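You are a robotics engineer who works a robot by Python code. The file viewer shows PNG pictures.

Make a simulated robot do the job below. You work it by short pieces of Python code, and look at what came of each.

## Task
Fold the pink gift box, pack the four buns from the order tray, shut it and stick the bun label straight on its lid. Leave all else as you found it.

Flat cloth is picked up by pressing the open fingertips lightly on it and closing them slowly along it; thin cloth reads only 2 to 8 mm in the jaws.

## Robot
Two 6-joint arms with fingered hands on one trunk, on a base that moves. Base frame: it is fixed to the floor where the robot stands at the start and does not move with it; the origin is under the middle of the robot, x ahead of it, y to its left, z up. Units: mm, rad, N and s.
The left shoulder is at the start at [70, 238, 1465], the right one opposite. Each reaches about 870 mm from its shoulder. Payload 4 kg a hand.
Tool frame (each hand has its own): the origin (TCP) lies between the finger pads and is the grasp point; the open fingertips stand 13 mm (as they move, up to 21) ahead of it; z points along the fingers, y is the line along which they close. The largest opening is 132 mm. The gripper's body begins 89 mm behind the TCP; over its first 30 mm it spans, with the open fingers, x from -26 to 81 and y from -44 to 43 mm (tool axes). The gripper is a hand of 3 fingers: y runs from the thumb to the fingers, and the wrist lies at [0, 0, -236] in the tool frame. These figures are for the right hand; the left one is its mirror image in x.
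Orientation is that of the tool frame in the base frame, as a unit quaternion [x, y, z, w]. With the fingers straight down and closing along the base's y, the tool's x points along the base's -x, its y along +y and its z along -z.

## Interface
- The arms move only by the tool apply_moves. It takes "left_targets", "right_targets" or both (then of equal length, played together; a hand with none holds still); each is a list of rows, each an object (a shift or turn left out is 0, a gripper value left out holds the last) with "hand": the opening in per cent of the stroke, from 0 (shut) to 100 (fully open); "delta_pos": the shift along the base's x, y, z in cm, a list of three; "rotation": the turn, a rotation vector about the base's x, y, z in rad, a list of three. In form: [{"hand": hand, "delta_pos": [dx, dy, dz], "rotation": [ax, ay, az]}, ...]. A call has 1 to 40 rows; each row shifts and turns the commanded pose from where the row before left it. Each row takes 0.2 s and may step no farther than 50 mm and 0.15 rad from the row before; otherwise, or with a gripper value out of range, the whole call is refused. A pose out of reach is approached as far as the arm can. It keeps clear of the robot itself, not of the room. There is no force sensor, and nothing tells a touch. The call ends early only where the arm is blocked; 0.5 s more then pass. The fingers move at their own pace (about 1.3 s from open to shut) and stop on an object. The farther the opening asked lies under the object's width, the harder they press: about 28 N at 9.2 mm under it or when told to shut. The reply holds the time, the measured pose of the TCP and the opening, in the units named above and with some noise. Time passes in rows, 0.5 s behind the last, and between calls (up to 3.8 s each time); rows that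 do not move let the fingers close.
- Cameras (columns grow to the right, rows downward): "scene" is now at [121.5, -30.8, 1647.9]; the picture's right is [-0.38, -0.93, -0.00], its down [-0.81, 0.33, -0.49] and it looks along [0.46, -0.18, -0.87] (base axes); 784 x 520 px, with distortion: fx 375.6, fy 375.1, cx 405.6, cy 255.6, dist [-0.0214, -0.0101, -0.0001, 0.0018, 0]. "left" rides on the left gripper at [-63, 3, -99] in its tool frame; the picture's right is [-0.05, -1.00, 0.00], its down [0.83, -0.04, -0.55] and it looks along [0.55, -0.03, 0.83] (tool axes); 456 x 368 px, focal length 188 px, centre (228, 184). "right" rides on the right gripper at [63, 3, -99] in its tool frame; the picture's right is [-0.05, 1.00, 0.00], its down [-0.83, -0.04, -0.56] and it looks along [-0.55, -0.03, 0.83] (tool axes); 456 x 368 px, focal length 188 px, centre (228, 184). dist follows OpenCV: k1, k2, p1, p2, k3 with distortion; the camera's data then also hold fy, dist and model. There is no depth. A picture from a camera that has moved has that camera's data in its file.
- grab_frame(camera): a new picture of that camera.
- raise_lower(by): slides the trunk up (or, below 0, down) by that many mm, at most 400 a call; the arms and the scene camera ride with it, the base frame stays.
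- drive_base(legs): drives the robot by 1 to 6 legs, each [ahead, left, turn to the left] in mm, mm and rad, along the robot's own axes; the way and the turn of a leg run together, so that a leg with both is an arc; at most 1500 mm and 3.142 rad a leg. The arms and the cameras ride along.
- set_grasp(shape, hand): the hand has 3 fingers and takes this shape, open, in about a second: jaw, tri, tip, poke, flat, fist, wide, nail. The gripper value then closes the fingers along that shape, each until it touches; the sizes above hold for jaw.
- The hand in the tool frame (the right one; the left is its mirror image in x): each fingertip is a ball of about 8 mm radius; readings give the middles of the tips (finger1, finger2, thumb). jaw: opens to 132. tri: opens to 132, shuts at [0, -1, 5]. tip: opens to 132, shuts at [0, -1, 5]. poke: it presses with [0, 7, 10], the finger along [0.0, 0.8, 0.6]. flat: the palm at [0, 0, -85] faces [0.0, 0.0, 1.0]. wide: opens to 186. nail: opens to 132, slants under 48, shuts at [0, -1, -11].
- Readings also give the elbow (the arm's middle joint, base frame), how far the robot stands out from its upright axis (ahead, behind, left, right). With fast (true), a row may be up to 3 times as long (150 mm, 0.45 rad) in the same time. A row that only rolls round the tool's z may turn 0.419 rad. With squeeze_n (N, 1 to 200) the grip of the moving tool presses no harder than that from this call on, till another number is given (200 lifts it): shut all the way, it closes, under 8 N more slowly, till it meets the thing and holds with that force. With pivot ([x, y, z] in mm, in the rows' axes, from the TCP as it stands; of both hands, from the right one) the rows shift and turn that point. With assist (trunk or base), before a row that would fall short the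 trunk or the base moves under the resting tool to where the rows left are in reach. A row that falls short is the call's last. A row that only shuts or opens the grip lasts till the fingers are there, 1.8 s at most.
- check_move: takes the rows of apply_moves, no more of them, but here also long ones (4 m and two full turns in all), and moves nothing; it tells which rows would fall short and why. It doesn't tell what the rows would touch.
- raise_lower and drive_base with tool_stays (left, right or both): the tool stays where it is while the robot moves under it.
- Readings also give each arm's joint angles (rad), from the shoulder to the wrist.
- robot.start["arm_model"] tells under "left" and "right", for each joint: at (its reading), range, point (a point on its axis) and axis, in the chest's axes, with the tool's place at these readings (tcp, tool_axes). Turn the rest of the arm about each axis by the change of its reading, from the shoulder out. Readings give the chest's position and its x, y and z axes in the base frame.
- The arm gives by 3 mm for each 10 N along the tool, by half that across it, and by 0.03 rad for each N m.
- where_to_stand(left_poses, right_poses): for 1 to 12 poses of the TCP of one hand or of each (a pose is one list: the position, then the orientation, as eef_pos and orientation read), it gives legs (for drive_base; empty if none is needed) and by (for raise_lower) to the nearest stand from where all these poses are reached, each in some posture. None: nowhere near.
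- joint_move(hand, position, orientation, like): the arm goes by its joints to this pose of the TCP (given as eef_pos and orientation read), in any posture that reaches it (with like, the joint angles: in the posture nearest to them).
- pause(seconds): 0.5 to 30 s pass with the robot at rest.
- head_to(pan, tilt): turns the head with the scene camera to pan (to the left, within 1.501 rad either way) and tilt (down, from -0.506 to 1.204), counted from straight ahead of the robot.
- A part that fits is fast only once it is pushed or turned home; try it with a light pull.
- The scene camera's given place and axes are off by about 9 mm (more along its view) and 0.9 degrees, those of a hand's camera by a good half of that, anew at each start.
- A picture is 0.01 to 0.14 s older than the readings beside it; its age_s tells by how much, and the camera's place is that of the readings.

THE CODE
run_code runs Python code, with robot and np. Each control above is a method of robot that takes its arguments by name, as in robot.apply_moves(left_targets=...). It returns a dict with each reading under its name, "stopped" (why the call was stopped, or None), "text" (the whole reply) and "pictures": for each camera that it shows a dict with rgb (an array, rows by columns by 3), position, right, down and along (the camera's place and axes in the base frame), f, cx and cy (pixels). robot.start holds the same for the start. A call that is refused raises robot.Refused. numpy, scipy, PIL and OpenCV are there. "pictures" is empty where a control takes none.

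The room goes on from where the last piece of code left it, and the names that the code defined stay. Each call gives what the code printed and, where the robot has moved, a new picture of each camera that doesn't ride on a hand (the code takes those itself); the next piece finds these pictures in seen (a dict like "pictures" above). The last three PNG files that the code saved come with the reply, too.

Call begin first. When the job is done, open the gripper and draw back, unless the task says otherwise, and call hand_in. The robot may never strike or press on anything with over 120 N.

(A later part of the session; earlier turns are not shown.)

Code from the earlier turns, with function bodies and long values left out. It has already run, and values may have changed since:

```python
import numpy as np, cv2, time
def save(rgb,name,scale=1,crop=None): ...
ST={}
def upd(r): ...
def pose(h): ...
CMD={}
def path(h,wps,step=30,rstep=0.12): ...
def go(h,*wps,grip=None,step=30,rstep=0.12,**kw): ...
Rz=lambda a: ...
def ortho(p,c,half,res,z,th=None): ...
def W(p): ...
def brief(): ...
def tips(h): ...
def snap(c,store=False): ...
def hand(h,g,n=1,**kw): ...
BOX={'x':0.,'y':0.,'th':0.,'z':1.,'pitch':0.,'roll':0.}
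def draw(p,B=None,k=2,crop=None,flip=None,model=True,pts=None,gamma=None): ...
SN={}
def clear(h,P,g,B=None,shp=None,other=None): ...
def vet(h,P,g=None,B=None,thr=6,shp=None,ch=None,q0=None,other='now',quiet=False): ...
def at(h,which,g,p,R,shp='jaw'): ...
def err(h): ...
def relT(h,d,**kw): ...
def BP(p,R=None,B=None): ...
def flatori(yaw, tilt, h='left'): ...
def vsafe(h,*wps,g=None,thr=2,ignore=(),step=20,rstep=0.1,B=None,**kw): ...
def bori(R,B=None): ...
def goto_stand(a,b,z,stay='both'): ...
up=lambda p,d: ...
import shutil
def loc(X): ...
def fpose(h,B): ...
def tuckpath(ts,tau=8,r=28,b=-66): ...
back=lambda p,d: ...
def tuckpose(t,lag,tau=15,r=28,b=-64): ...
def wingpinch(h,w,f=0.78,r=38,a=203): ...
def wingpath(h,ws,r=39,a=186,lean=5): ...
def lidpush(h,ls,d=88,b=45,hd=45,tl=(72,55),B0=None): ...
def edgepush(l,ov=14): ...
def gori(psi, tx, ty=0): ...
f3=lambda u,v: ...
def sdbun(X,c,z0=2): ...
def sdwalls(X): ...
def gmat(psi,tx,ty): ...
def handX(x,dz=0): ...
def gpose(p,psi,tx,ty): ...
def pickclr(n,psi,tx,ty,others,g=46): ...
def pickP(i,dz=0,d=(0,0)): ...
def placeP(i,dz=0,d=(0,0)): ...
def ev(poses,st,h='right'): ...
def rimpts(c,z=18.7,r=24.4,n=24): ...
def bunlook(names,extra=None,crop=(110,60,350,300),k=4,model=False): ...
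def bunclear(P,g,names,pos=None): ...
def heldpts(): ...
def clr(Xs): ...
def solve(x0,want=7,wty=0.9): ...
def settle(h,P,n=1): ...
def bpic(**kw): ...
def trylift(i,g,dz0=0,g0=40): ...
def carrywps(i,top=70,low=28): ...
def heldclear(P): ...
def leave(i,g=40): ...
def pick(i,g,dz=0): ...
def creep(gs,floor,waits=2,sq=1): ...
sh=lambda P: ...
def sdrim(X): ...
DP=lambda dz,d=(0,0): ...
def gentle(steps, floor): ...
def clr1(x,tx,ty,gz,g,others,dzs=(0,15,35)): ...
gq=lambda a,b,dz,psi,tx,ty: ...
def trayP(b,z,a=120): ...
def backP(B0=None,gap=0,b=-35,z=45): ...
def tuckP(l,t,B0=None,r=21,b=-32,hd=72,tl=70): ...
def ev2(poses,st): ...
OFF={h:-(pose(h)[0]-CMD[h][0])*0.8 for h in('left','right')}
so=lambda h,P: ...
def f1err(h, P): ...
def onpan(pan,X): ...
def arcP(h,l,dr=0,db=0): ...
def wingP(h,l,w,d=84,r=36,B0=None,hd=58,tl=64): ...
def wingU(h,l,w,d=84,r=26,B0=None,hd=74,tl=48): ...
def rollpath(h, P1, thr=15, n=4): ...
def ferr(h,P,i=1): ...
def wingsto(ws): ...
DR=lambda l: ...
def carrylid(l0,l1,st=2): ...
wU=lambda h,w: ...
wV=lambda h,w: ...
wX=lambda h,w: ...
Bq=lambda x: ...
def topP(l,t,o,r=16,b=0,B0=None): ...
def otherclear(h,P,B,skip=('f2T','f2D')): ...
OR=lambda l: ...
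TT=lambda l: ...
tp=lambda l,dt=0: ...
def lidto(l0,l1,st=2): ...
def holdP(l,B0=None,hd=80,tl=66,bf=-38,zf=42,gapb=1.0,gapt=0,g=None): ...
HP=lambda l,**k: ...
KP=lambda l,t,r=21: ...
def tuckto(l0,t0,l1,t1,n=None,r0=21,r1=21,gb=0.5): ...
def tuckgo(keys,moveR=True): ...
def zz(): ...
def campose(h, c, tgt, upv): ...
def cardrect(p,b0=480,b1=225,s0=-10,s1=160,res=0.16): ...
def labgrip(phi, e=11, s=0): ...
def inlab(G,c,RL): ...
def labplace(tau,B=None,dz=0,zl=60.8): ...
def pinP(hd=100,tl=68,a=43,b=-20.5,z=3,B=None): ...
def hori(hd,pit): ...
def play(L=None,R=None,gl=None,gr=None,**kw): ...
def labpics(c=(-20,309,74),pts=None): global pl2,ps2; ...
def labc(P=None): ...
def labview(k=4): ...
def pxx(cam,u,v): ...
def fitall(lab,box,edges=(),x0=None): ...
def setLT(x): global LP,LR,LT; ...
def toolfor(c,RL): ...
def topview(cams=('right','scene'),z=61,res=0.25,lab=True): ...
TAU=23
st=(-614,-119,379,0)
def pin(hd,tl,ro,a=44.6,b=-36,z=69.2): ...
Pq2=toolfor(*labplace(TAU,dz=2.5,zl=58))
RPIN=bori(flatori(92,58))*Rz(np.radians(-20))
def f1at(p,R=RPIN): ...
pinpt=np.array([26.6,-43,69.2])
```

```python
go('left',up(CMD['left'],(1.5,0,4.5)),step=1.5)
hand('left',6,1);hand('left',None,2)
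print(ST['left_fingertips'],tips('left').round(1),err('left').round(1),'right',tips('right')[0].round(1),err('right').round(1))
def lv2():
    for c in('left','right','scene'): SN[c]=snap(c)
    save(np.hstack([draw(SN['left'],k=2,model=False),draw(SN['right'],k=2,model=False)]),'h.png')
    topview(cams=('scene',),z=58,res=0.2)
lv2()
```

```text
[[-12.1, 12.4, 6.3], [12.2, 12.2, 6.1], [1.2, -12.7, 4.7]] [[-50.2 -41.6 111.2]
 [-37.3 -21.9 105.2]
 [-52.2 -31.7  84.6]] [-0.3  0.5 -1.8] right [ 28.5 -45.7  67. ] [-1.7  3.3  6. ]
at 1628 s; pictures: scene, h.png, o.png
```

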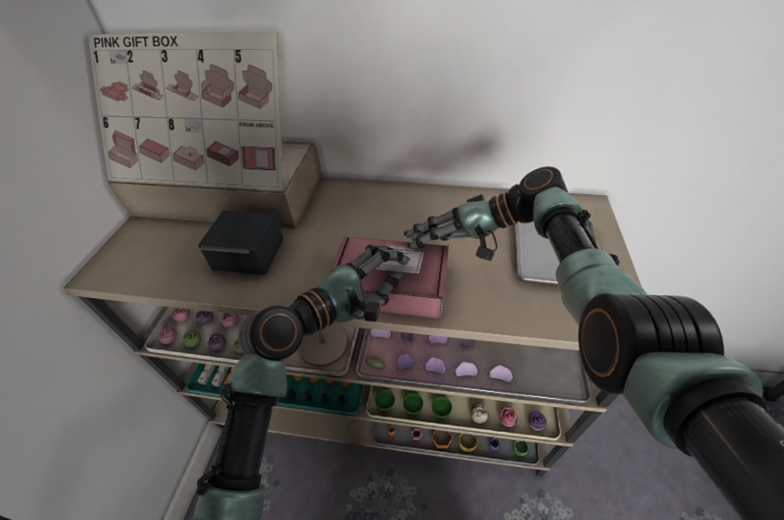

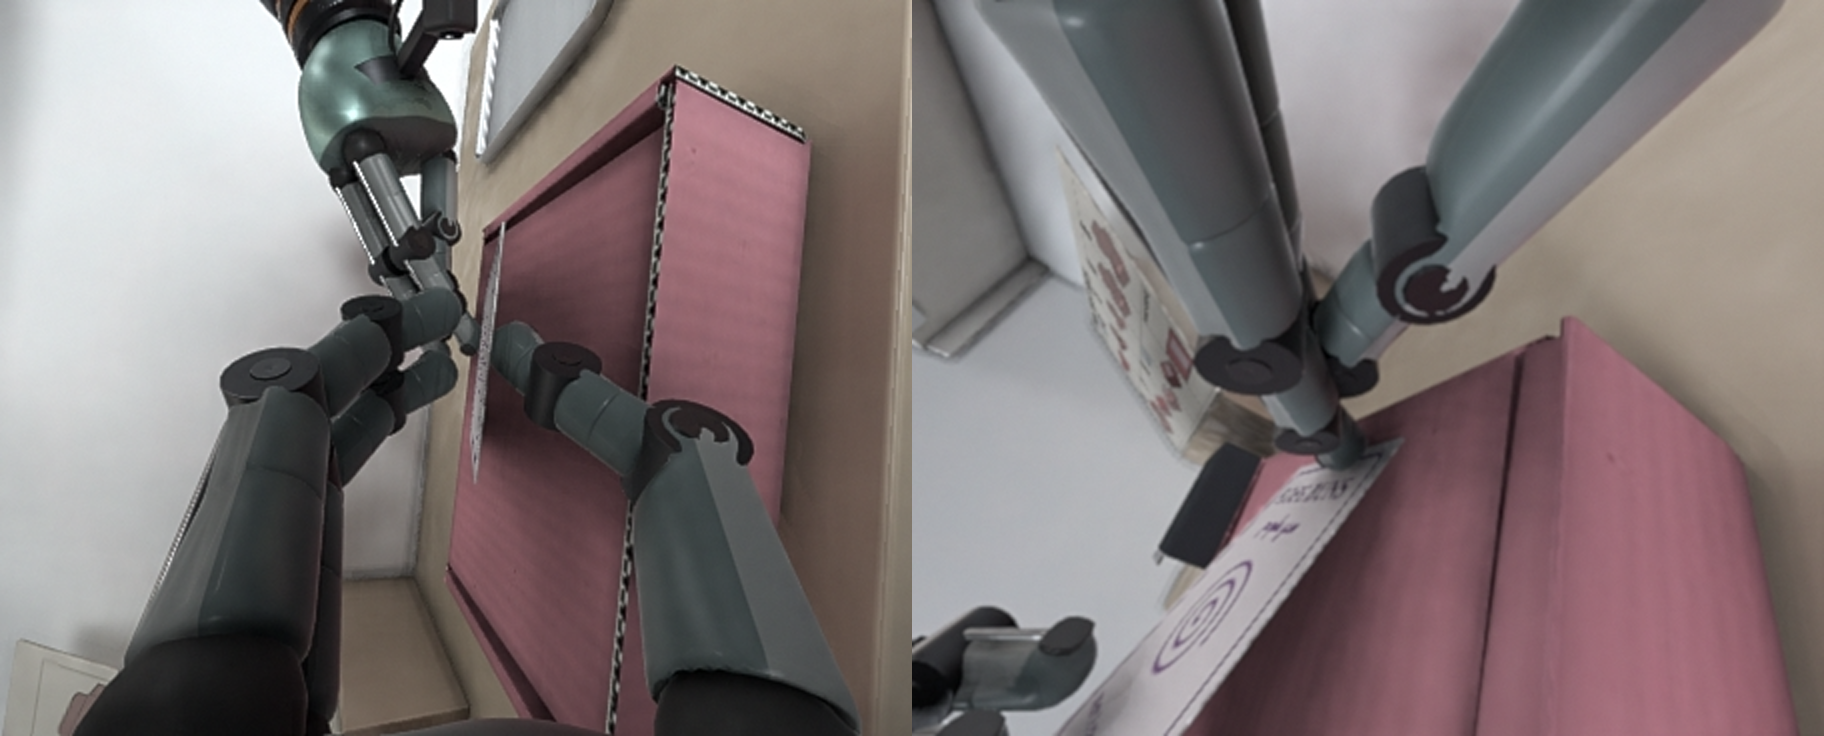

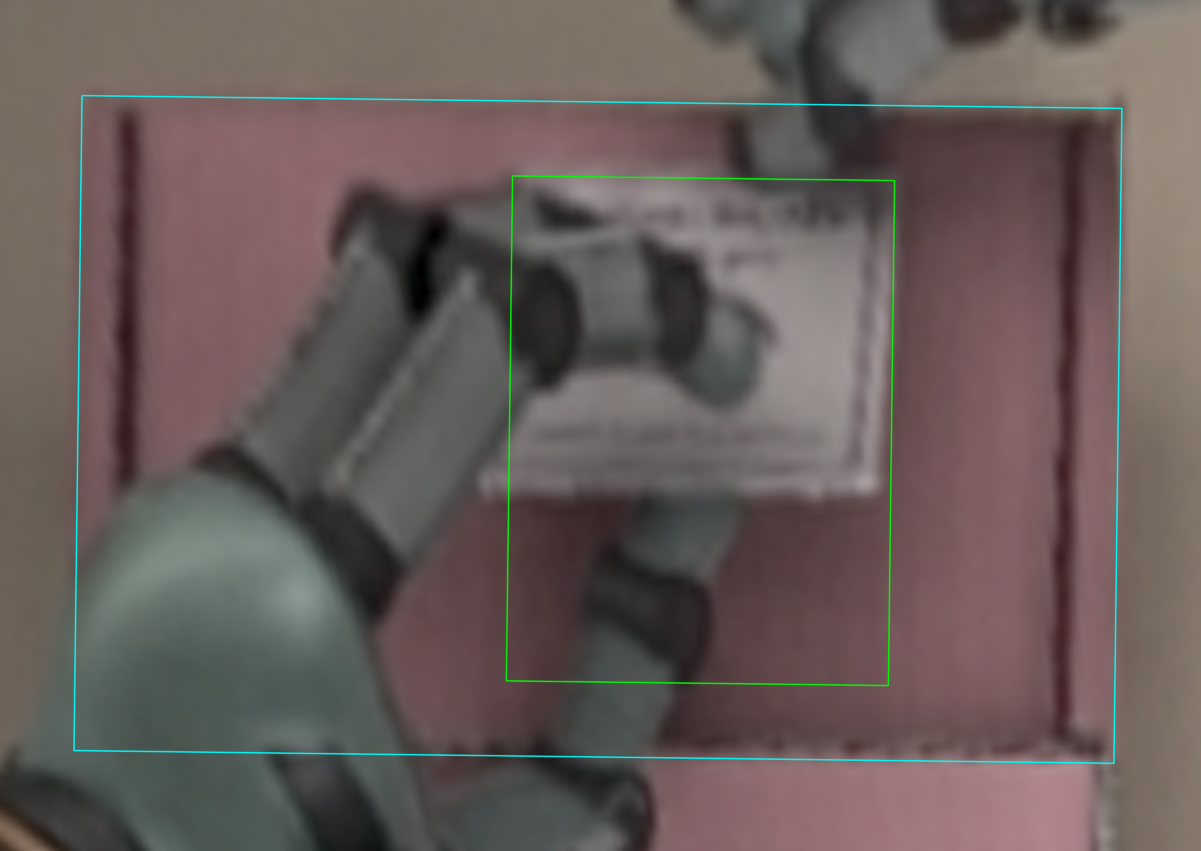

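```python
print(ST['right_fingertips'])
hand('right',0,2,squeeze_n=5)
print(ST['right_fingertips'],tips('right')[0].round(1),err('right').round(1))
dd=np.array([-81,13,0.]);dd/=np.linalg.norm(dd)
go('left',up(CMD['left'],dd*7),step=1.2)
print(tips('left').round(1),'right',ST['right_fingertips'][0],tips('right')[0].round(1),err('right').round(1))
lv2()
```

```text
[[11.7, 14.4, 14.8], [-12.2, 21.8, 16.0], [0.5, 24.8, 0.3]]
[[11.7, 14.4, 14.8], [-12.2, 21.8, 16.0], [0.5, 24.8, 0.3]] [ 30.4 -45.4  66.8] [0.1 3.7 5.8]
[[-57.1 -39.5 111.4]
 [-44.1 -19.9 105.4]
 [-59.  -29.7  84.8]] right [12.4, 14.9, 15.3] [ 29.4 -44.7  67. ] [-0.1  3.9  6.1]
at 1635 s; pictures: scene, h.png, o.png
```

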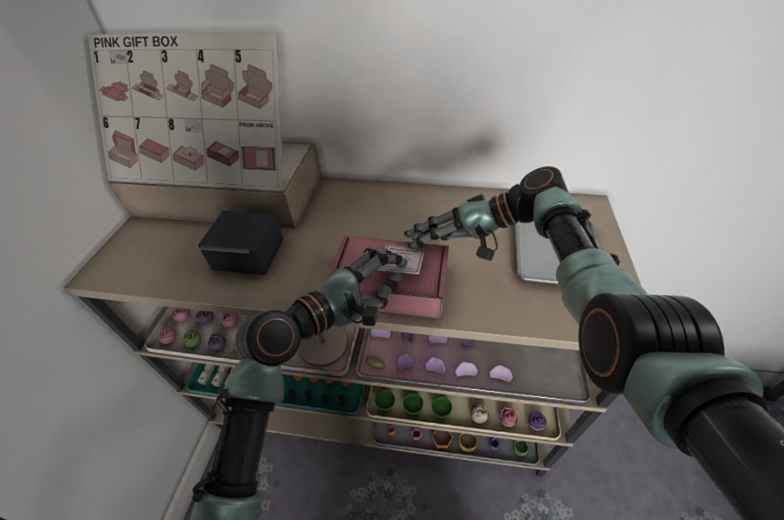

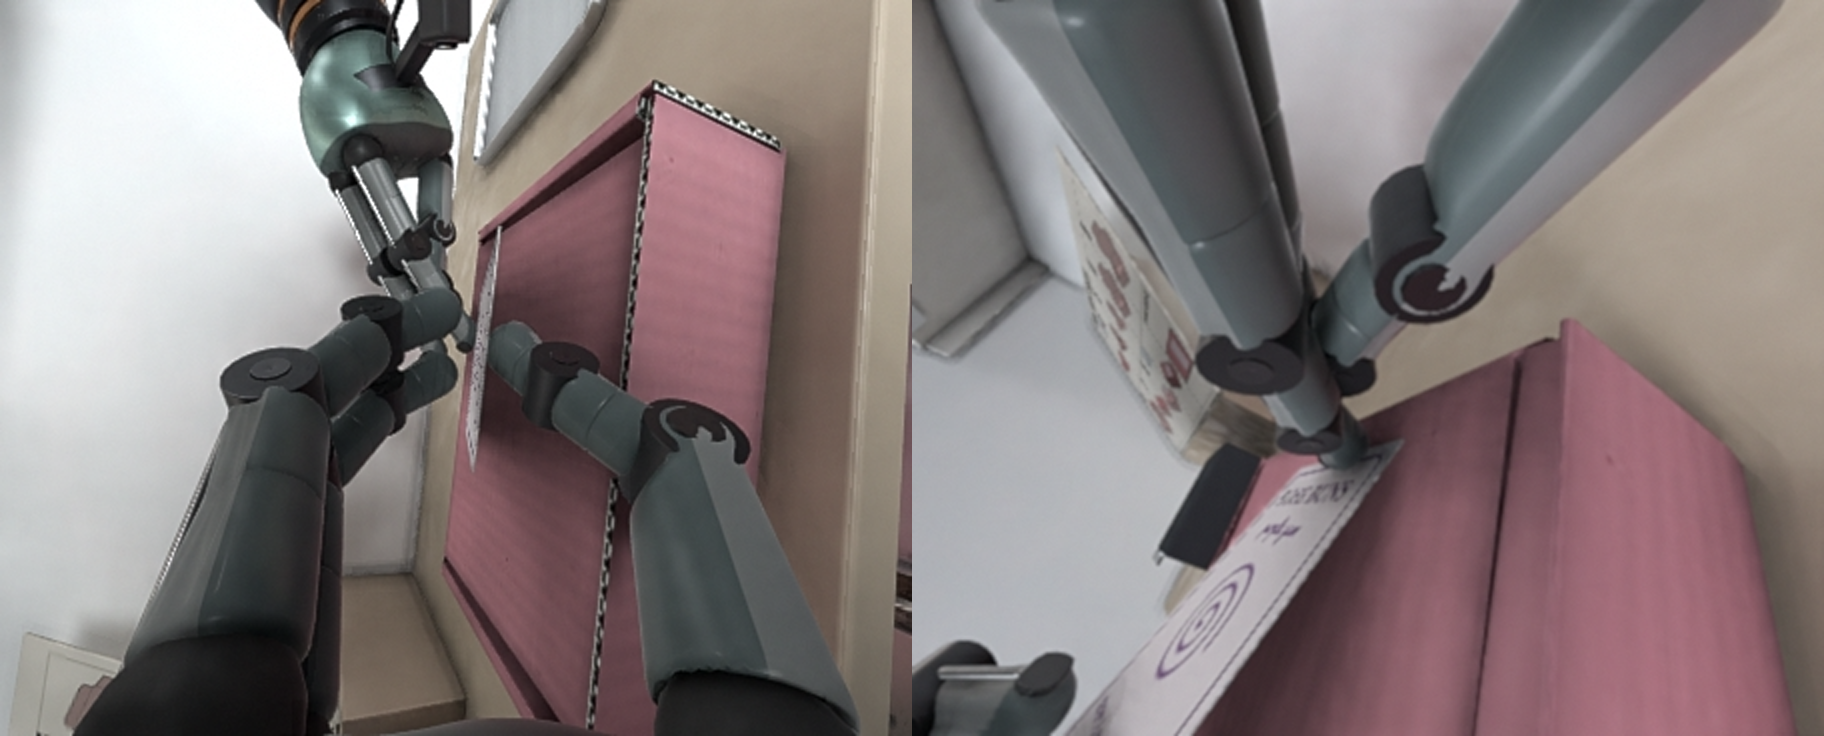

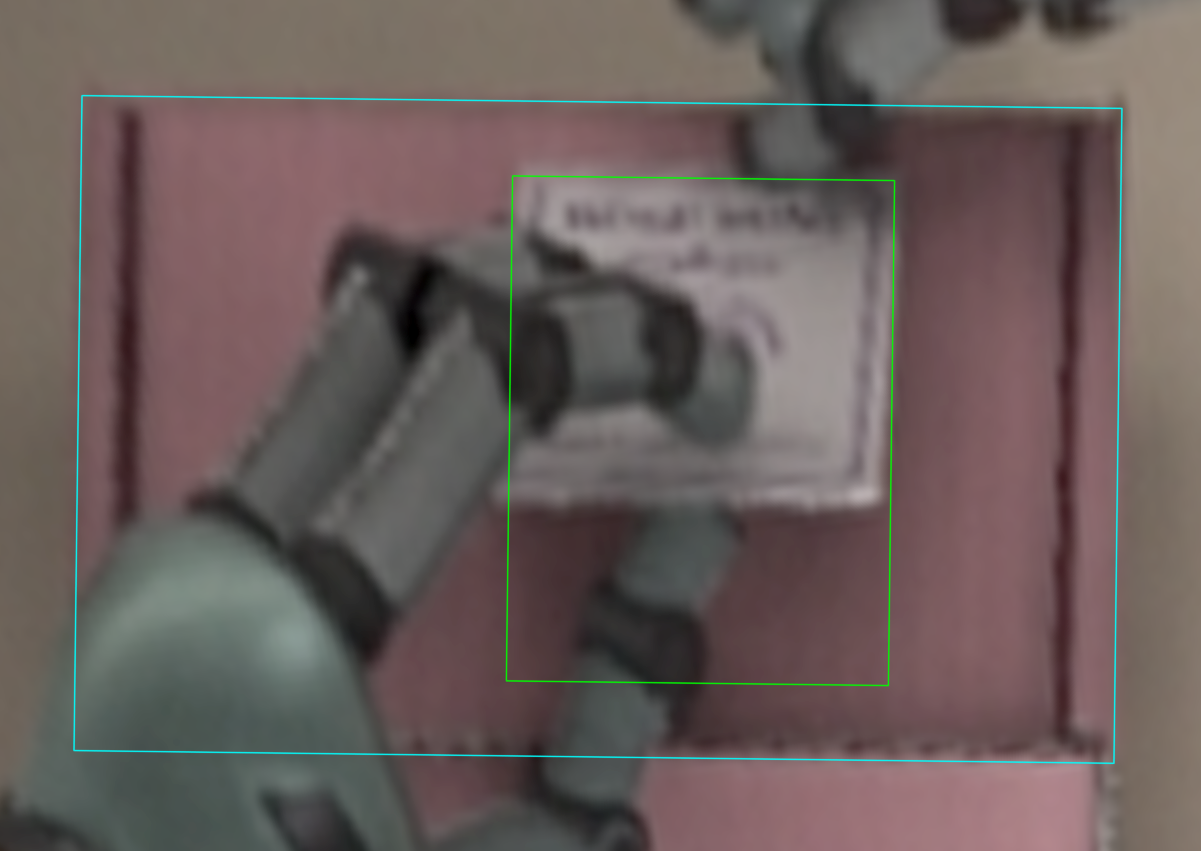

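```python
w1=up(CMD['left'],dd*7+[0,0,-2]);w2=up(w1,dd*8+[0,0,-3]);w3=up(w2,dd*12)
vet('left',path('left',[w1,w2,w3],2),6,thr=10)
go('left',w1,w2,w3,step=1.2)
print(tips('left').round(1),'right',ST['right_fingertips'][0],tips('right')[0].round(1),err('right').round(1))
go('left',up(CMD['left'],(-25,25,15)),step=10)
lv2()
```

```text
left n 15 ikerr 0.1 margin [0.97 0.15 0.39 2.02 1.11 2.43] dq 0.01 qend [-0.18 -0.03  2.13  0.84 -0.88 -0.58] {}
[[-86.  -36.6 105.6]
 [-71.6 -17.6  99.4]
 [-86.5 -27.3  78.8]] right [11.6, 13.1, 14.7] [ 30.  -46.6  66.3] [-0.8  3.2  6.2]
at 1642 s; pictures: scene, h.png, o.png
```

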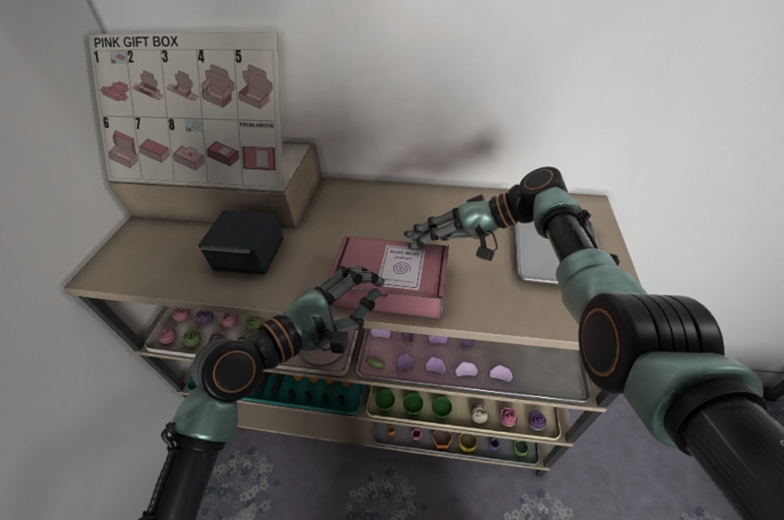

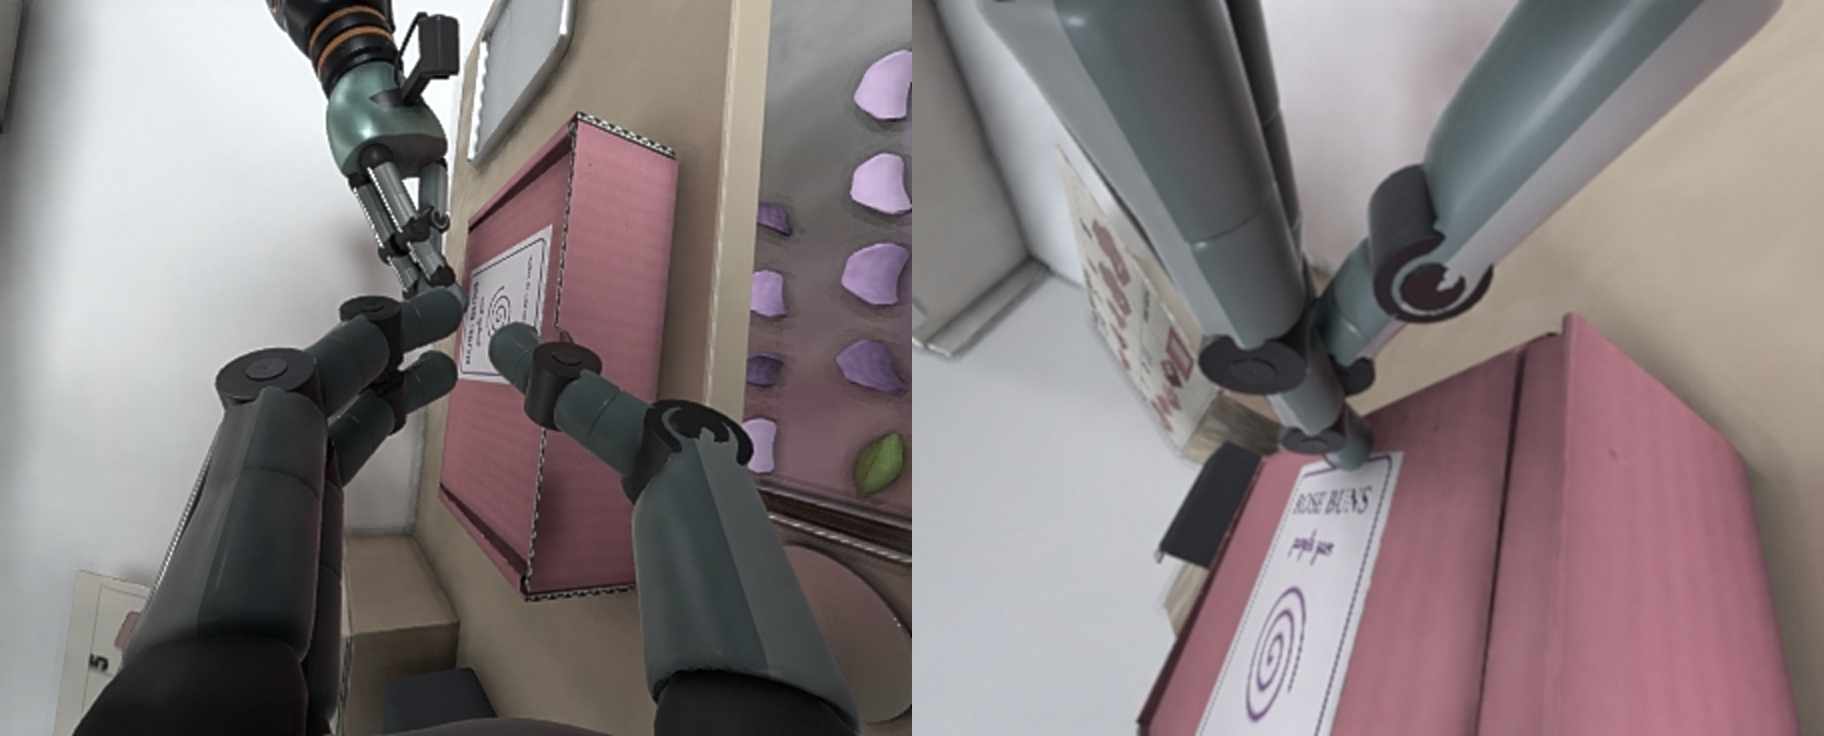

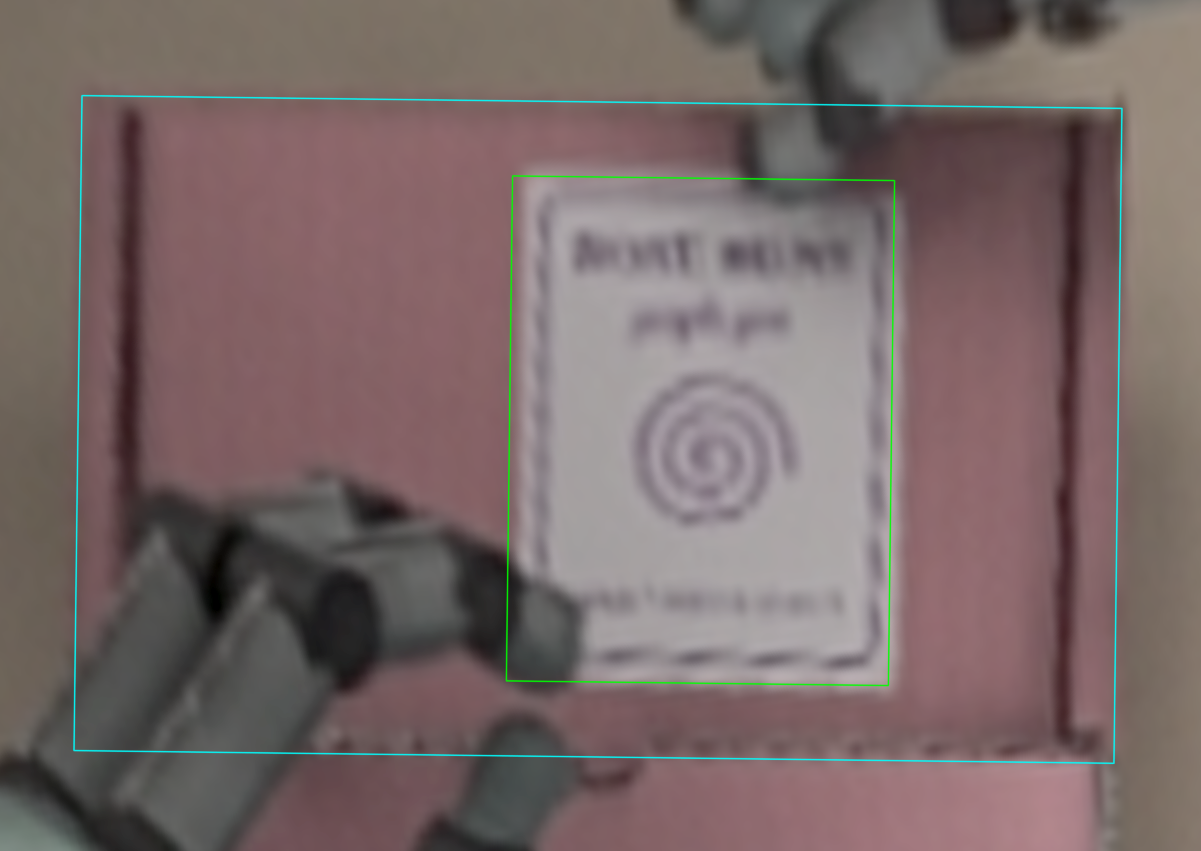

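```python
go('right',up(CMD['right'],(0,0,16)),step=3)
vsafe('right',up(CMD['right'],(-40,-60,50)),thr=8,step=15)
vsafe('left',(W([-150,130,190]),CMD['left'][1]),thr=10,step=20)
hand('left',60,1,squeeze_n=200)
goto_stand(-570,-30,400,None)
upd(robot.head_to(pan=0,tilt=0.85))
RP2=bori(flatori(88,50))
def ffat(p,R=RP2): return (W(p)-R.apply(np.mean(ST['right_fingertips'][:2],0)),R)
LCEN=np.array([-18,-28.,0])
spots=[(0,0),(28,26),(28,-26),(-28,-26),(-28,26)]
st=(-570,-30,400,0)
print([ev([ffat(LCEN+[a,b,66])],st) for a,b in spots]);brief();print(ST['right_fingertips'])
topview(cams=('scene',),z=58,res=0.2)
```

```text
right n 6 ikerr 0.0 margin [1.96 0.2  0.27 1.87 0.27 1.15] dq 0.13 qend [ 0.81 -0.07  1.07  0.99 -1.74 -1.65] {}
left n 8 ikerr 51.4 margin [0.51 0.45 0.12 1.62 1.24 0.28] dq 2.18 qend [-0.64  1.66  2.39 -1.25 -0.43  2.72] {}
Traceback (most recent call last):
  File "code348", line 3, in <module>
    vsafe('left',(W([-150,130,190]),CMD['left'][1]),thr=10,step=20)
    ~~~~~^^^^^^^^^^^^^^^^^^^^^^^^^^^^^^^^^^^^^^^^^^^^^^^^^^^^^^^^^^
  File "code63", line 8, in vsafe
    return safe(h,*wps,grip=g,step=step,rstep=rstep,**kw)
  File "code58", line 6, in safe
    if not t.startswith('every'): raise Fail(h+' '+t[:400])
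                                  ^^^^^^^^^^^^^^^^^^^^^^^^^
Fail: left left hand would fall short: row 1 (row 1: the arm can't take that pose from this posture; short by 55.0 mm and 0.0 rad; the last pose is in reach with the trunk moved by 100.0 mm; with assist the robot looks for a place from which the rows are in reach)
left fingertips at the last pose, as now bent (base frame): [[379.0, -185.0, 1051.0], [395.0, -168.0, 1045.0], [378.0, -176.0, 1025.0]]
at 1646 s; pictures: scene
```

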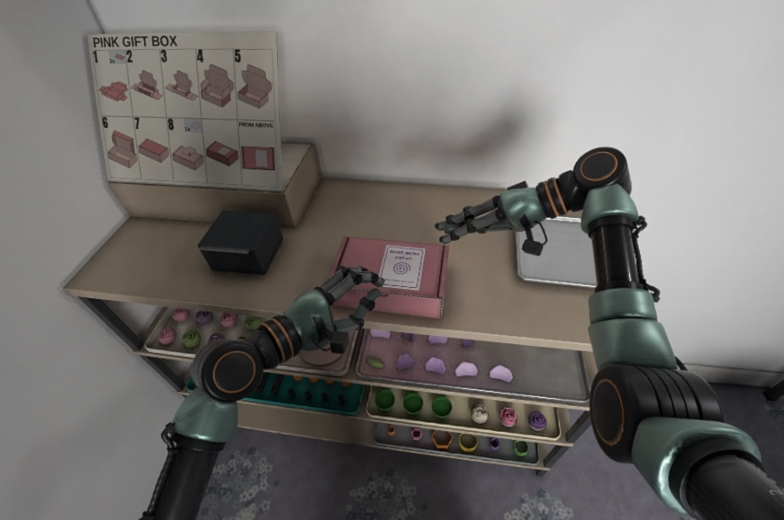

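```python
vsafe('left',(W([-110,70,165]),hori(-55,35)),thr=10,step=20)
hand('left',60,1,squeeze_n=200)
goto_stand(-580,-30,400,None)
upd(robot.head_to(pan=0,tilt=0.85))
RP2=bori(flatori(88,50))
def ffat(p,R=RP2): return (W(p)-R.apply(np.mean(ST['right_fingertips'][:2],0)),R)
LCEN=np.array([-18,-28.,0])
spots=[(0,0),(28,26),(28,-26),(-28,-26),(-28,26)]
st=(-580,-30,400,0)
print([ev([ffat(LCEN+[a,b,66])],st) for a,b in spots]);brief();print(ST['right_fingertips'])
topview(cams=('scene',),z=58,res=0.2)
```

```text
left n 7 ikerr 0.0 margin [0.94 0.45 0.26 1.56 0.74 2.57] dq 0.12 qend [ 0.15  0.72  2.17  1.3  -1.27 -0.43] {}
chest [-614. -119.  396.]
chest [-580.  -32.  397.] [-67.4, -295.6, -0.103]
[(0.13, 1, 0), (0.12, 1, 0), (0.23, 1, 0), (0.16, 1, 0), (0.02, 1, 0)]
l [-75.8 155.8 183.9] z [ 0.47 -0.67 -0.57] y [ 0.33 -0.47  0.82] w 78.3 err [0. 0. 0.] 0.0 j [ 0.13  0.77  2.18  1.34 -1.23 -0.42]
r [ 38.4 -37.8 146.9] z [-0.02  0.85 -0.53] y [-0.35  0.49  0.8 ] w 0.0 err [0. 0. 0.] 0.0 j [ 0.8  -0.08  1.12  0.98 -1.75 -1.62]
[[12.6, 15.1, 15.1], [-12.6, 24.4, 15.9], [0.0, 25.7, -1.4]]
at 1655 s; pictures: scene, o.png
```

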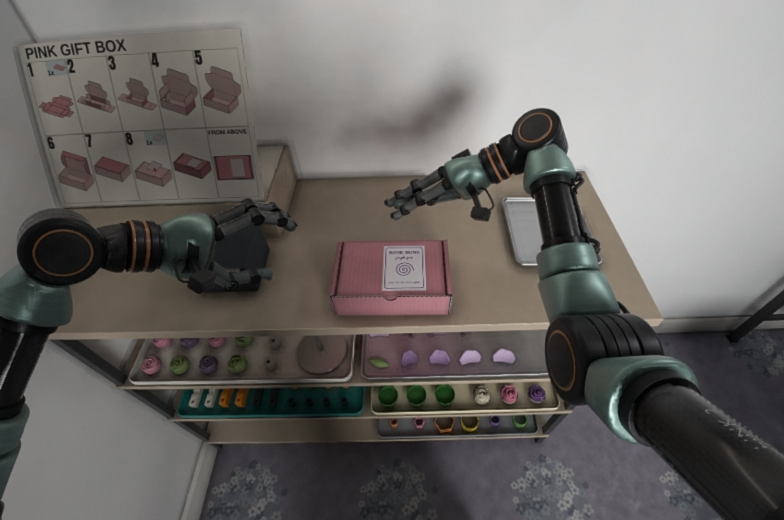

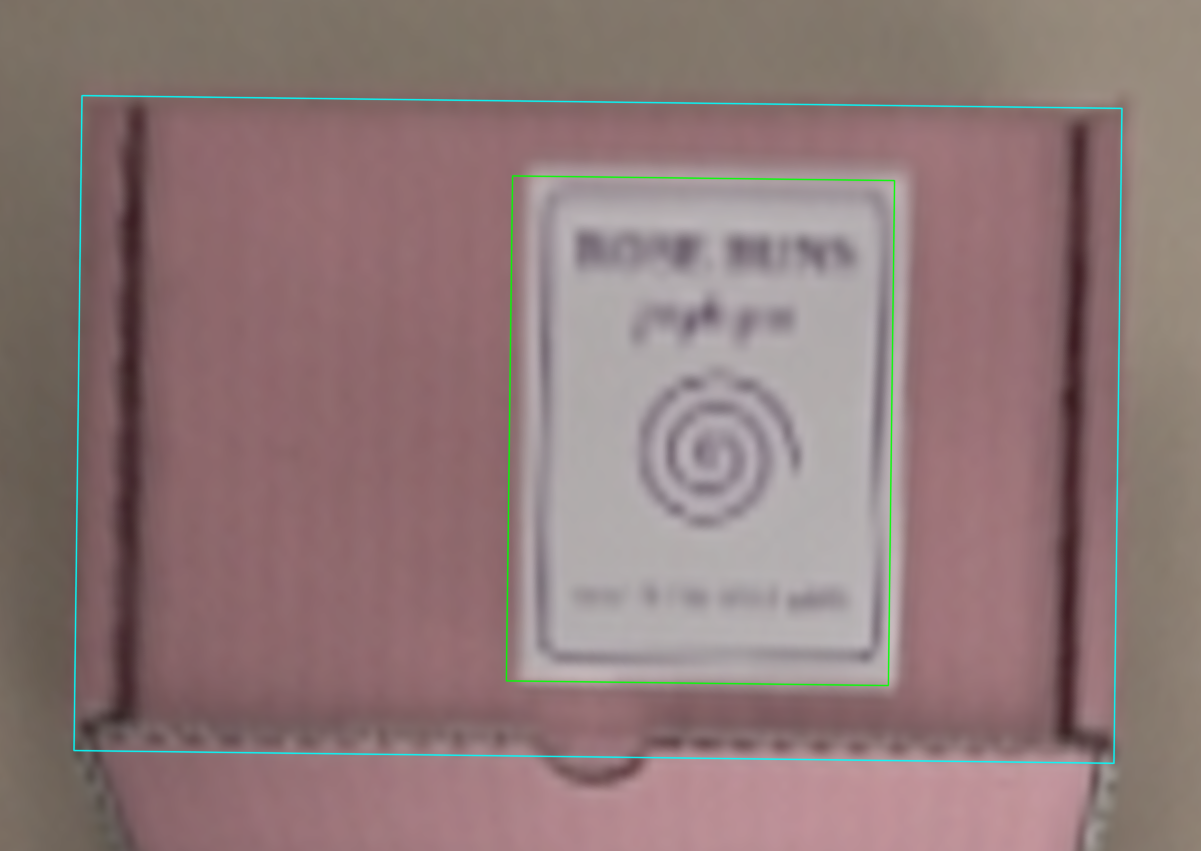

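```python
LCEN=np.array([-17.5,-28.5,0])
RP2=bori(flatori(92,52))*Rz(np.radians(-8))
spots=[(0,0),(38,25),(38,-26),(-38,-26),(-38,22)]
print([ev([f1at(LCEN+[a,b,66],RP2)],st) for a,b in spots])
def pressat(a,b):
    zl=57.2+a*0.02
    vsafe('right',f1at(LCEN+[a,b,zl+8+14],RP2),thr=5,step=15)
    go('right',f1at(LCEN+[a,b,zl+8+3],RP2),step=4);hand('right',None,1);e0=err('right')[2]
    go('right',up(CMD['right'],(0,0,-5.5)),step=1.2)
    for i in range(5):
        hand('right',None,1);e=err('right')[2]-e0
        if e>2.6: break
        relT('right',(0,0,-1))
    hand('right',None,3)
    print((a,b),'give',round(err('right')[2]-e0,1),tips('right')[0].round(1),ST['right_fingertips'][0])
    go('right',up(CMD['right'],(0,0,20)),step=3)
pressat(0,0)
topview(cams=('scene',),z=58,res=0.2)
```

```text
[(0.18, 1, 0), (0.18, 1, 0), (0.27, 1, 0), (0.19, 1, 0), (0.07, 1, 0)]
right n 6 ikerr 0.2 margin [1.77 0.16 0.79 1.9  0.24 1.4 ] dq 0.03 qend [ 0.62 -0.09  1.27  0.86 -1.77 -1.46] {}
(0, 0) give 3.3 [-15.3 -29.1  64.2] [12.0, 12.9, 14.6]
at 1665 s; pictures: scene, o.png
```

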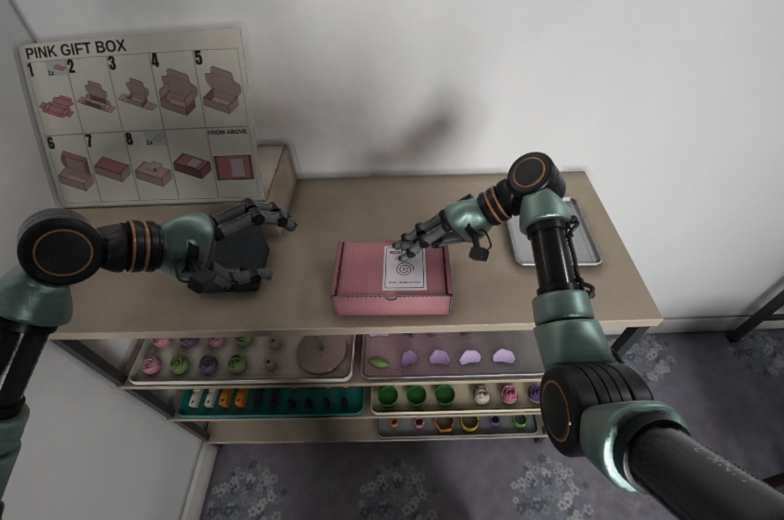

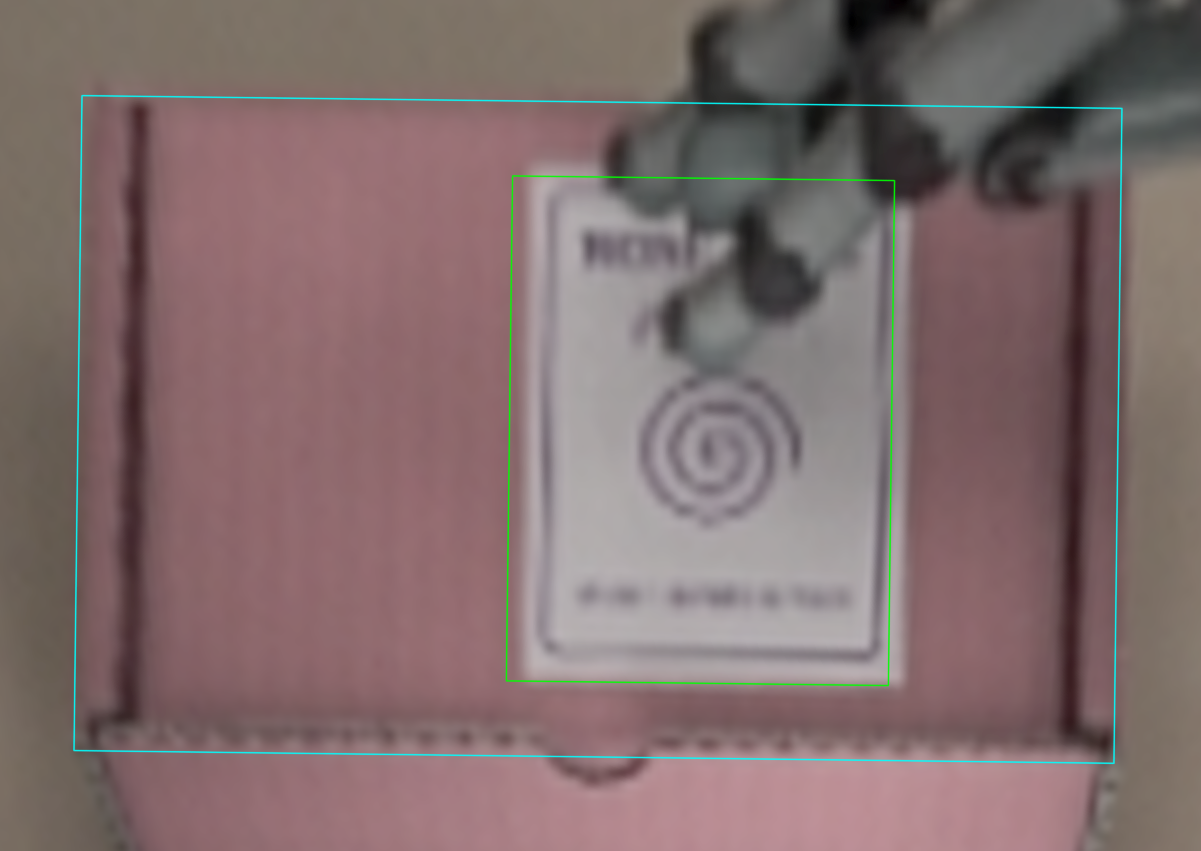

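```python
LCEN=np.array([-18.5,-30,0])
for a,b in spots[1:]: pressat(a,b)
vsafe('right',up(CMD['right'],(20,-110,70)),thr=8,step=20)
topview(cams=('scene',),z=58,res=0.2)
```

```text
right n 3 ikerr 0.0 margin [1.81 0.16 0.67 2.02 0.27 1.48] dq 0.09 qend [ 0.76 -0.13  1.02  0.82 -1.68 -1.52] {}
(38, 25) give 4.9 [20.8 -3.9 66.4] [11.8, 11.9, 15.3]
right n 4 ikerr 0.2 margin [1.9  0.18 0.69 1.96 0.28 1.47] dq 0.02 qend [ 0.75 -0.03  1.06  0.9  -1.73 -1.54] {}
(38, -26) give 3.1 [ 19.4 -52.   66.3] [11.8, 15.9, 16.3]
right n 6 ikerr 0.0 margin [1.64 0.17 0.79 1.94 0.17 1.49] dq 0.08 qend [ 0.49 -0.03  1.49  0.93 -1.84 -1.4 ] {}
(-38, -26) give 2.7 [-55.3 -54.9  65.3] [12.4, 14.3, 15.1]
right n 4 ikerr 0.2 margin [1.64 0.05 1.03 1.97 0.17 1.59] dq 0.03 qend [ 0.49 -0.16  1.47  0.8  -1.82 -1.41] {}
(-38, 22) give 2.6 [-54.9  -7.8  66.2] [11.5, 14.3, 15.0]
right n 7 ikerr 0.0 margin [1.66 0.1  1.02 1.74 0.08 1.62] dq 0.05 qend [ 0.64  0.13  1.46  1.12 -1.93 -1.3 ] {}
at 1701 s; pictures: scene, o.png
```

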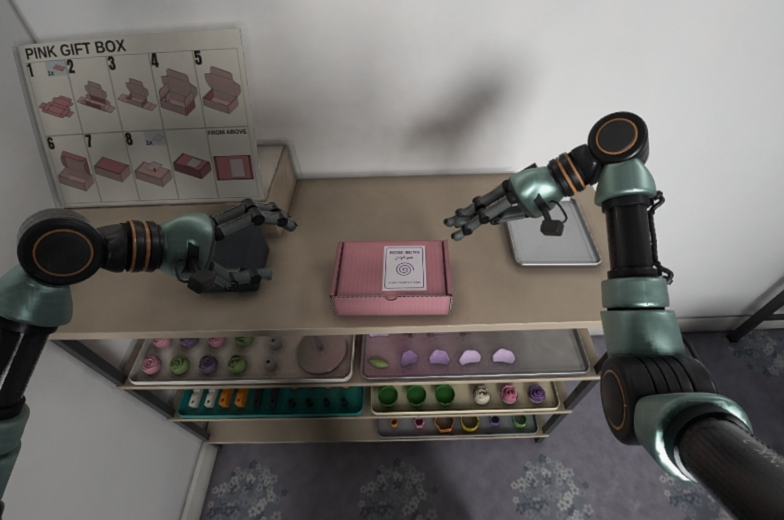

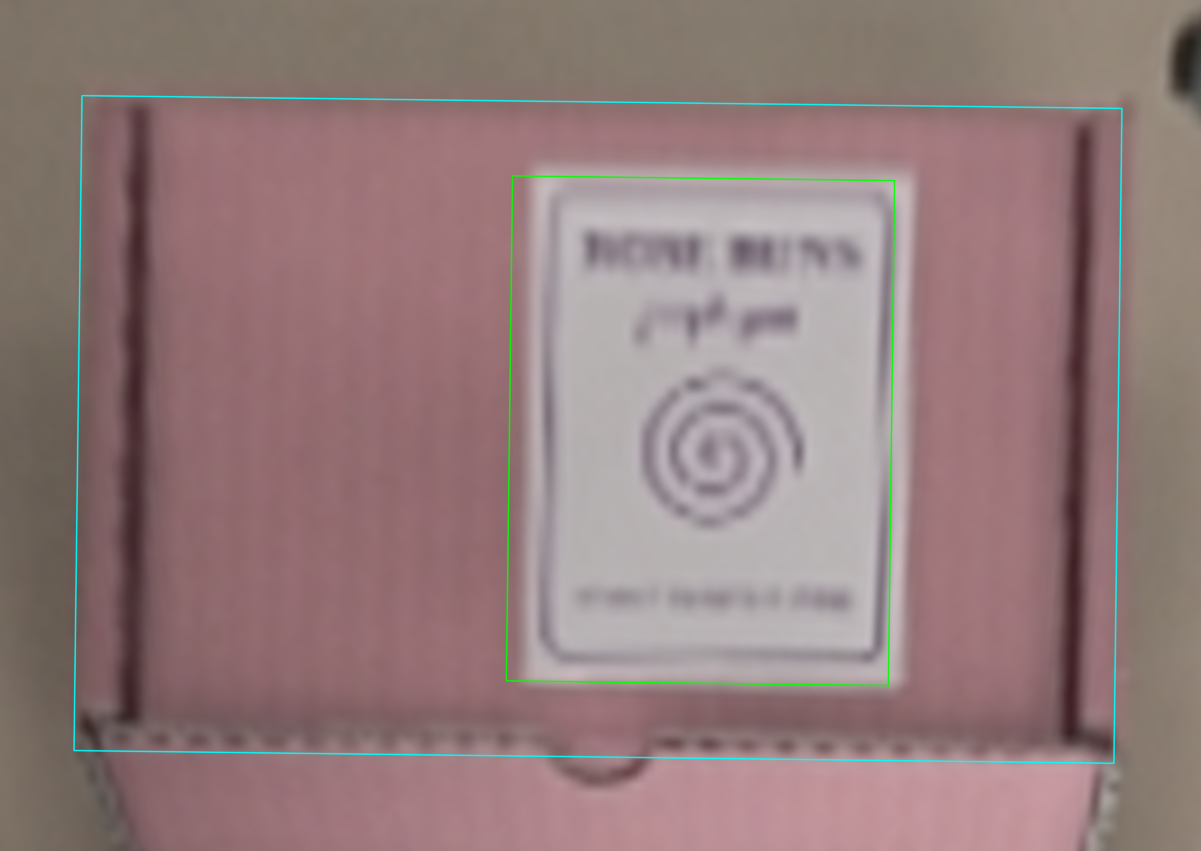

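```python
BOX.update(x=-17.8,y=-7.7,th=-1.0)
def labmeas():
    p=snap('scene');im=ortho(p,W([-17,-7,0])[:2],(85,120),0.2,908).astype(float)
    g=im[:,:,1];out={}
    m=(g>0.5*(np.percentile(g[250:600,580:850],70)+np.median(g[250:600,200:450])));m[:140]=0;m[712:]=0;m[:,:480]=0;m[:,960:]=0
    cs,_=cv2.findContours(m.astype(np.uint8),cv2.RETR_EXTERNAL,cv2.CHAIN_APPROX_NONE);c=cv2.convexHull(np.vstack([k for k in cs if len(k)>80]));M=cv2.moments(c)
    cx,cy=M['m10']/M['m00'],M['m01']/M['m00'];rows=np.arange(200,660,20);fits=[]
    for lo,hi in((90,190),(1020,1120)):
        xs=[]
        for r in rows:
            v=im[r-8:r+8,lo:hi,0].mean(0);w=np.clip(v.min()+12-v,0,None);xs.append(lo+(w*np.arange(len(v))).sum()/w.sum())
        fits.append(np.polyfit(rows,xs,1))
    mid=np.mean([np.polyval(f,cy) for f in fits]);ang=np.degrees(np.mean([f[0] for f in fits]))
    la=np.degrees(0.5*np.arctan2(2*M['mu11'],M['mu02']-M['mu20']))
    print('label right of lid centre %.1f mm; a %.1f; box b %.1f; box angle %.2f label angle %.2f'%((cx-mid)*0.2,68-cy*0.2,113-mid*0.2,ang,la))
labmeas();labmeas()
hand('left',8,1)
RLs=hori(-82,42)
PLs=at('left','ff',8,BP([0,120,35]),RLs)
d=clear('left',PLs,8)['sL'];print(d)
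PLs=up(PLs,(0,-(d[0]-1.5),0))
vsafe('left',up(PLs,(0,25,70)),up(PLs,(0,12,0)),thr=8,step=20)
go('left',PLs,step=3);print(settle('left',PLs),loc(tips('left')).round(1))
labmeas()
```

```text
label right of lid centre 22.5 mm; a -17.0; box b -8.1; box angle -1.14 label angle -1.69
label right of lid centre 22.5 mm; a -17.0; box b -8.1; box angle -1.13 label angle -1.64
(3.3782958823068814, 'f1D')
left n 10 ikerr 0.1 margin [1.36 0.48 0.44 1.55 0.23 1.71] dq 0.12 qend [ 0.43  0.27  1.41  1.09 -1.68 -1.29] {'disp': (3.5, 'palm', 9), 'bar': (6.2, 'palm', 9)}
Traceback (most recent call last):
  File "code352", line 22, in <module>
    vsafe('left',up(PLs,(0,25,70)),up(PLs,(0,12,0)),thr=8,step=20)
    ~~~~~^^^^^^^^^^^^^^^^^^^^^^^^^^^^^^^^^^^^^^^^^^^^^^^^^^^^^^^^^
  File "code63", line 7, in vsafe
    if bad: raise Fail(str(bad))
            ^^^^^^^^^^^^^^^^^^^^
Fail: {'disp': (3.5, 'palm', 9), 'bar': (6.2, 'palm', 9)}
at 1704 s; pictures: scene
```

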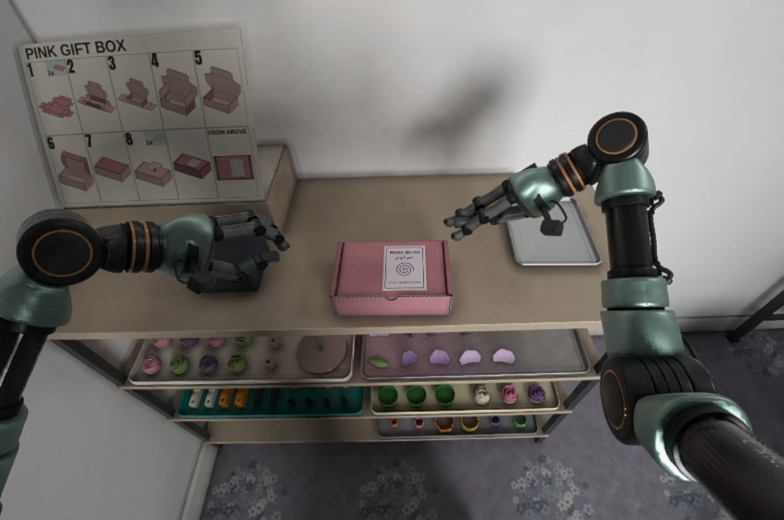

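```python
BOX.update(y=-8.1,th=-1.1)
opts=[]
for hd in (-50,-60,-70):
  for pit in (35,45):
    R_=hori(hd,pit);P_=at('left','f1',8,BP([-12,125,42]),R_)
    d=clear('left',P_,8)['sL'];P_=up(P_,(0,-(d[0]-1.5),0));c=clear('left',up(P_,(0,12,0)),8)
    print(hd,pit,d[1],round(c['disp'][0]),round(c['bar'][0]),round(c['table'][0]),ev([P_],st,'left'))
R_=hori(-55,40);PLs=at('left','f1',8,BP([-12,125,42]),R_);d=clear('left',PLs,8)['sL'];PLs=up(PLs,(0,-(d[0]-1.5),0))
vsafe('left',up(PLs,(0,20,70)),up(PLs,(0,12,0)),thr=8,step=20)
go('left',PLs,step=3);print(settle('left',PLs),loc(tips('left')).round(1))
labmeas()
```

```text
-50 35 f1D 52 47 13 (0.41, 1, 0)
-50 45 f1D 55 51 19 (0.34, 1, 0)
-60 35 f1D 33 28 13 (0.43, 1, 0)
-60 45 f1D 38 35 19 (0.38, 1, 0)
-70 35 f1D 14 11 13 (0.45, 1, 0)
-70 45 f1D 24 22 19 (0.4, 1, 0)
left n 9 ikerr 0.0 margin [1.31 0.47 0.39 1.62 0.54 2.18] dq 0.08 qend [ 0.16  0.29  1.8   0.96 -1.35 -0.82] {}
[-0.   0.7  1.7] [[-11.7 114.9  44.7]
 [  8.1 128.4  44. ]
 [-12.1 137.3  24.2]]
label right of lid centre 22.6 mm; a -17.1; box b -8.2; box angle -1.20 label angle -1.61
at 1708 s; pictures: scene
```

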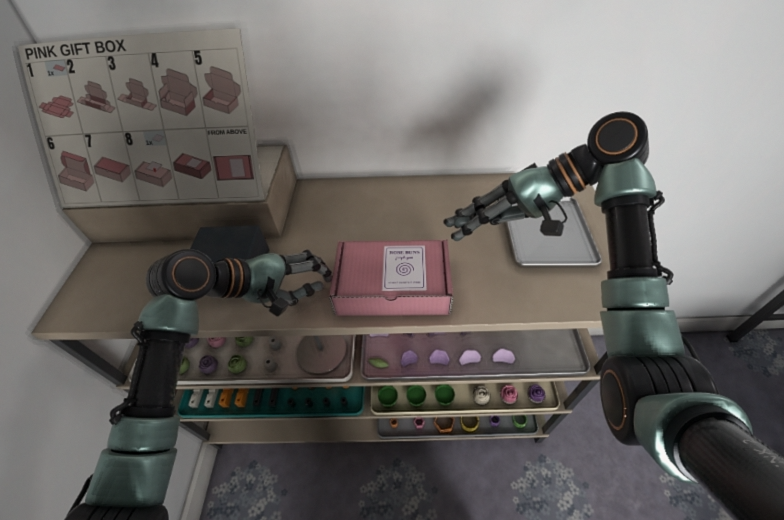

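```python
vsafe('right',f1at(np.array([-22,-33,82.]),RP2),thr=5,step=15)
go('right',f1at(np.array([-22,-33,69.]),RP2),step=4);hand('right',None,1);e0=err('right').copy()
for i in range(7):
    relT('right',(0,0,-1));e=err('right')[2]-e0[2]
    if i>=2 and e>1.3: break
print('contact',round(e,1),tips('right')[0].round(1),ST['right_fingertips'][0])
go('right',up(CMD['right'],(0,6.5,0)),step=1.5);hand('right',None,1)
print('dragged',(err('right')-e0).round(1),tips('right')[0].round(1),ST['right_fingertips'][0])
go('right',up(CMD['right'],(0,0,18)),step=3)
vsafe('right',up(CMD['right'],(20,-110,70)),thr=8,step=20)
labmeas()
```

```text
right n 8 ikerr 0.0 margin [1.75 0.17 0.96 1.77 0.09 1.56] dq 0.03 qend [ 0.6  -0.08  1.31  0.87 -1.79 -1.44] {}
contact 1.1 [-20.4 -33.5  66.9] [11.2, 13.9, 14.1]
dragged [-0.3 -2.5  1.7] [-21.2 -29.5  67.5] [11.2, 13.9, 14.1]
right n 7 ikerr 0.0 margin [1.77 0.19 0.93 1.75 0.1  1.57] dq 0.04 qend [ 0.74  0.15  1.28  1.11 -1.9  -1.39] {}
label right of lid centre 22.5 mm; a -17.5; box b -6.6; box angle -1.12 label angle -1.75
at 1720 s; pictures: scene
```

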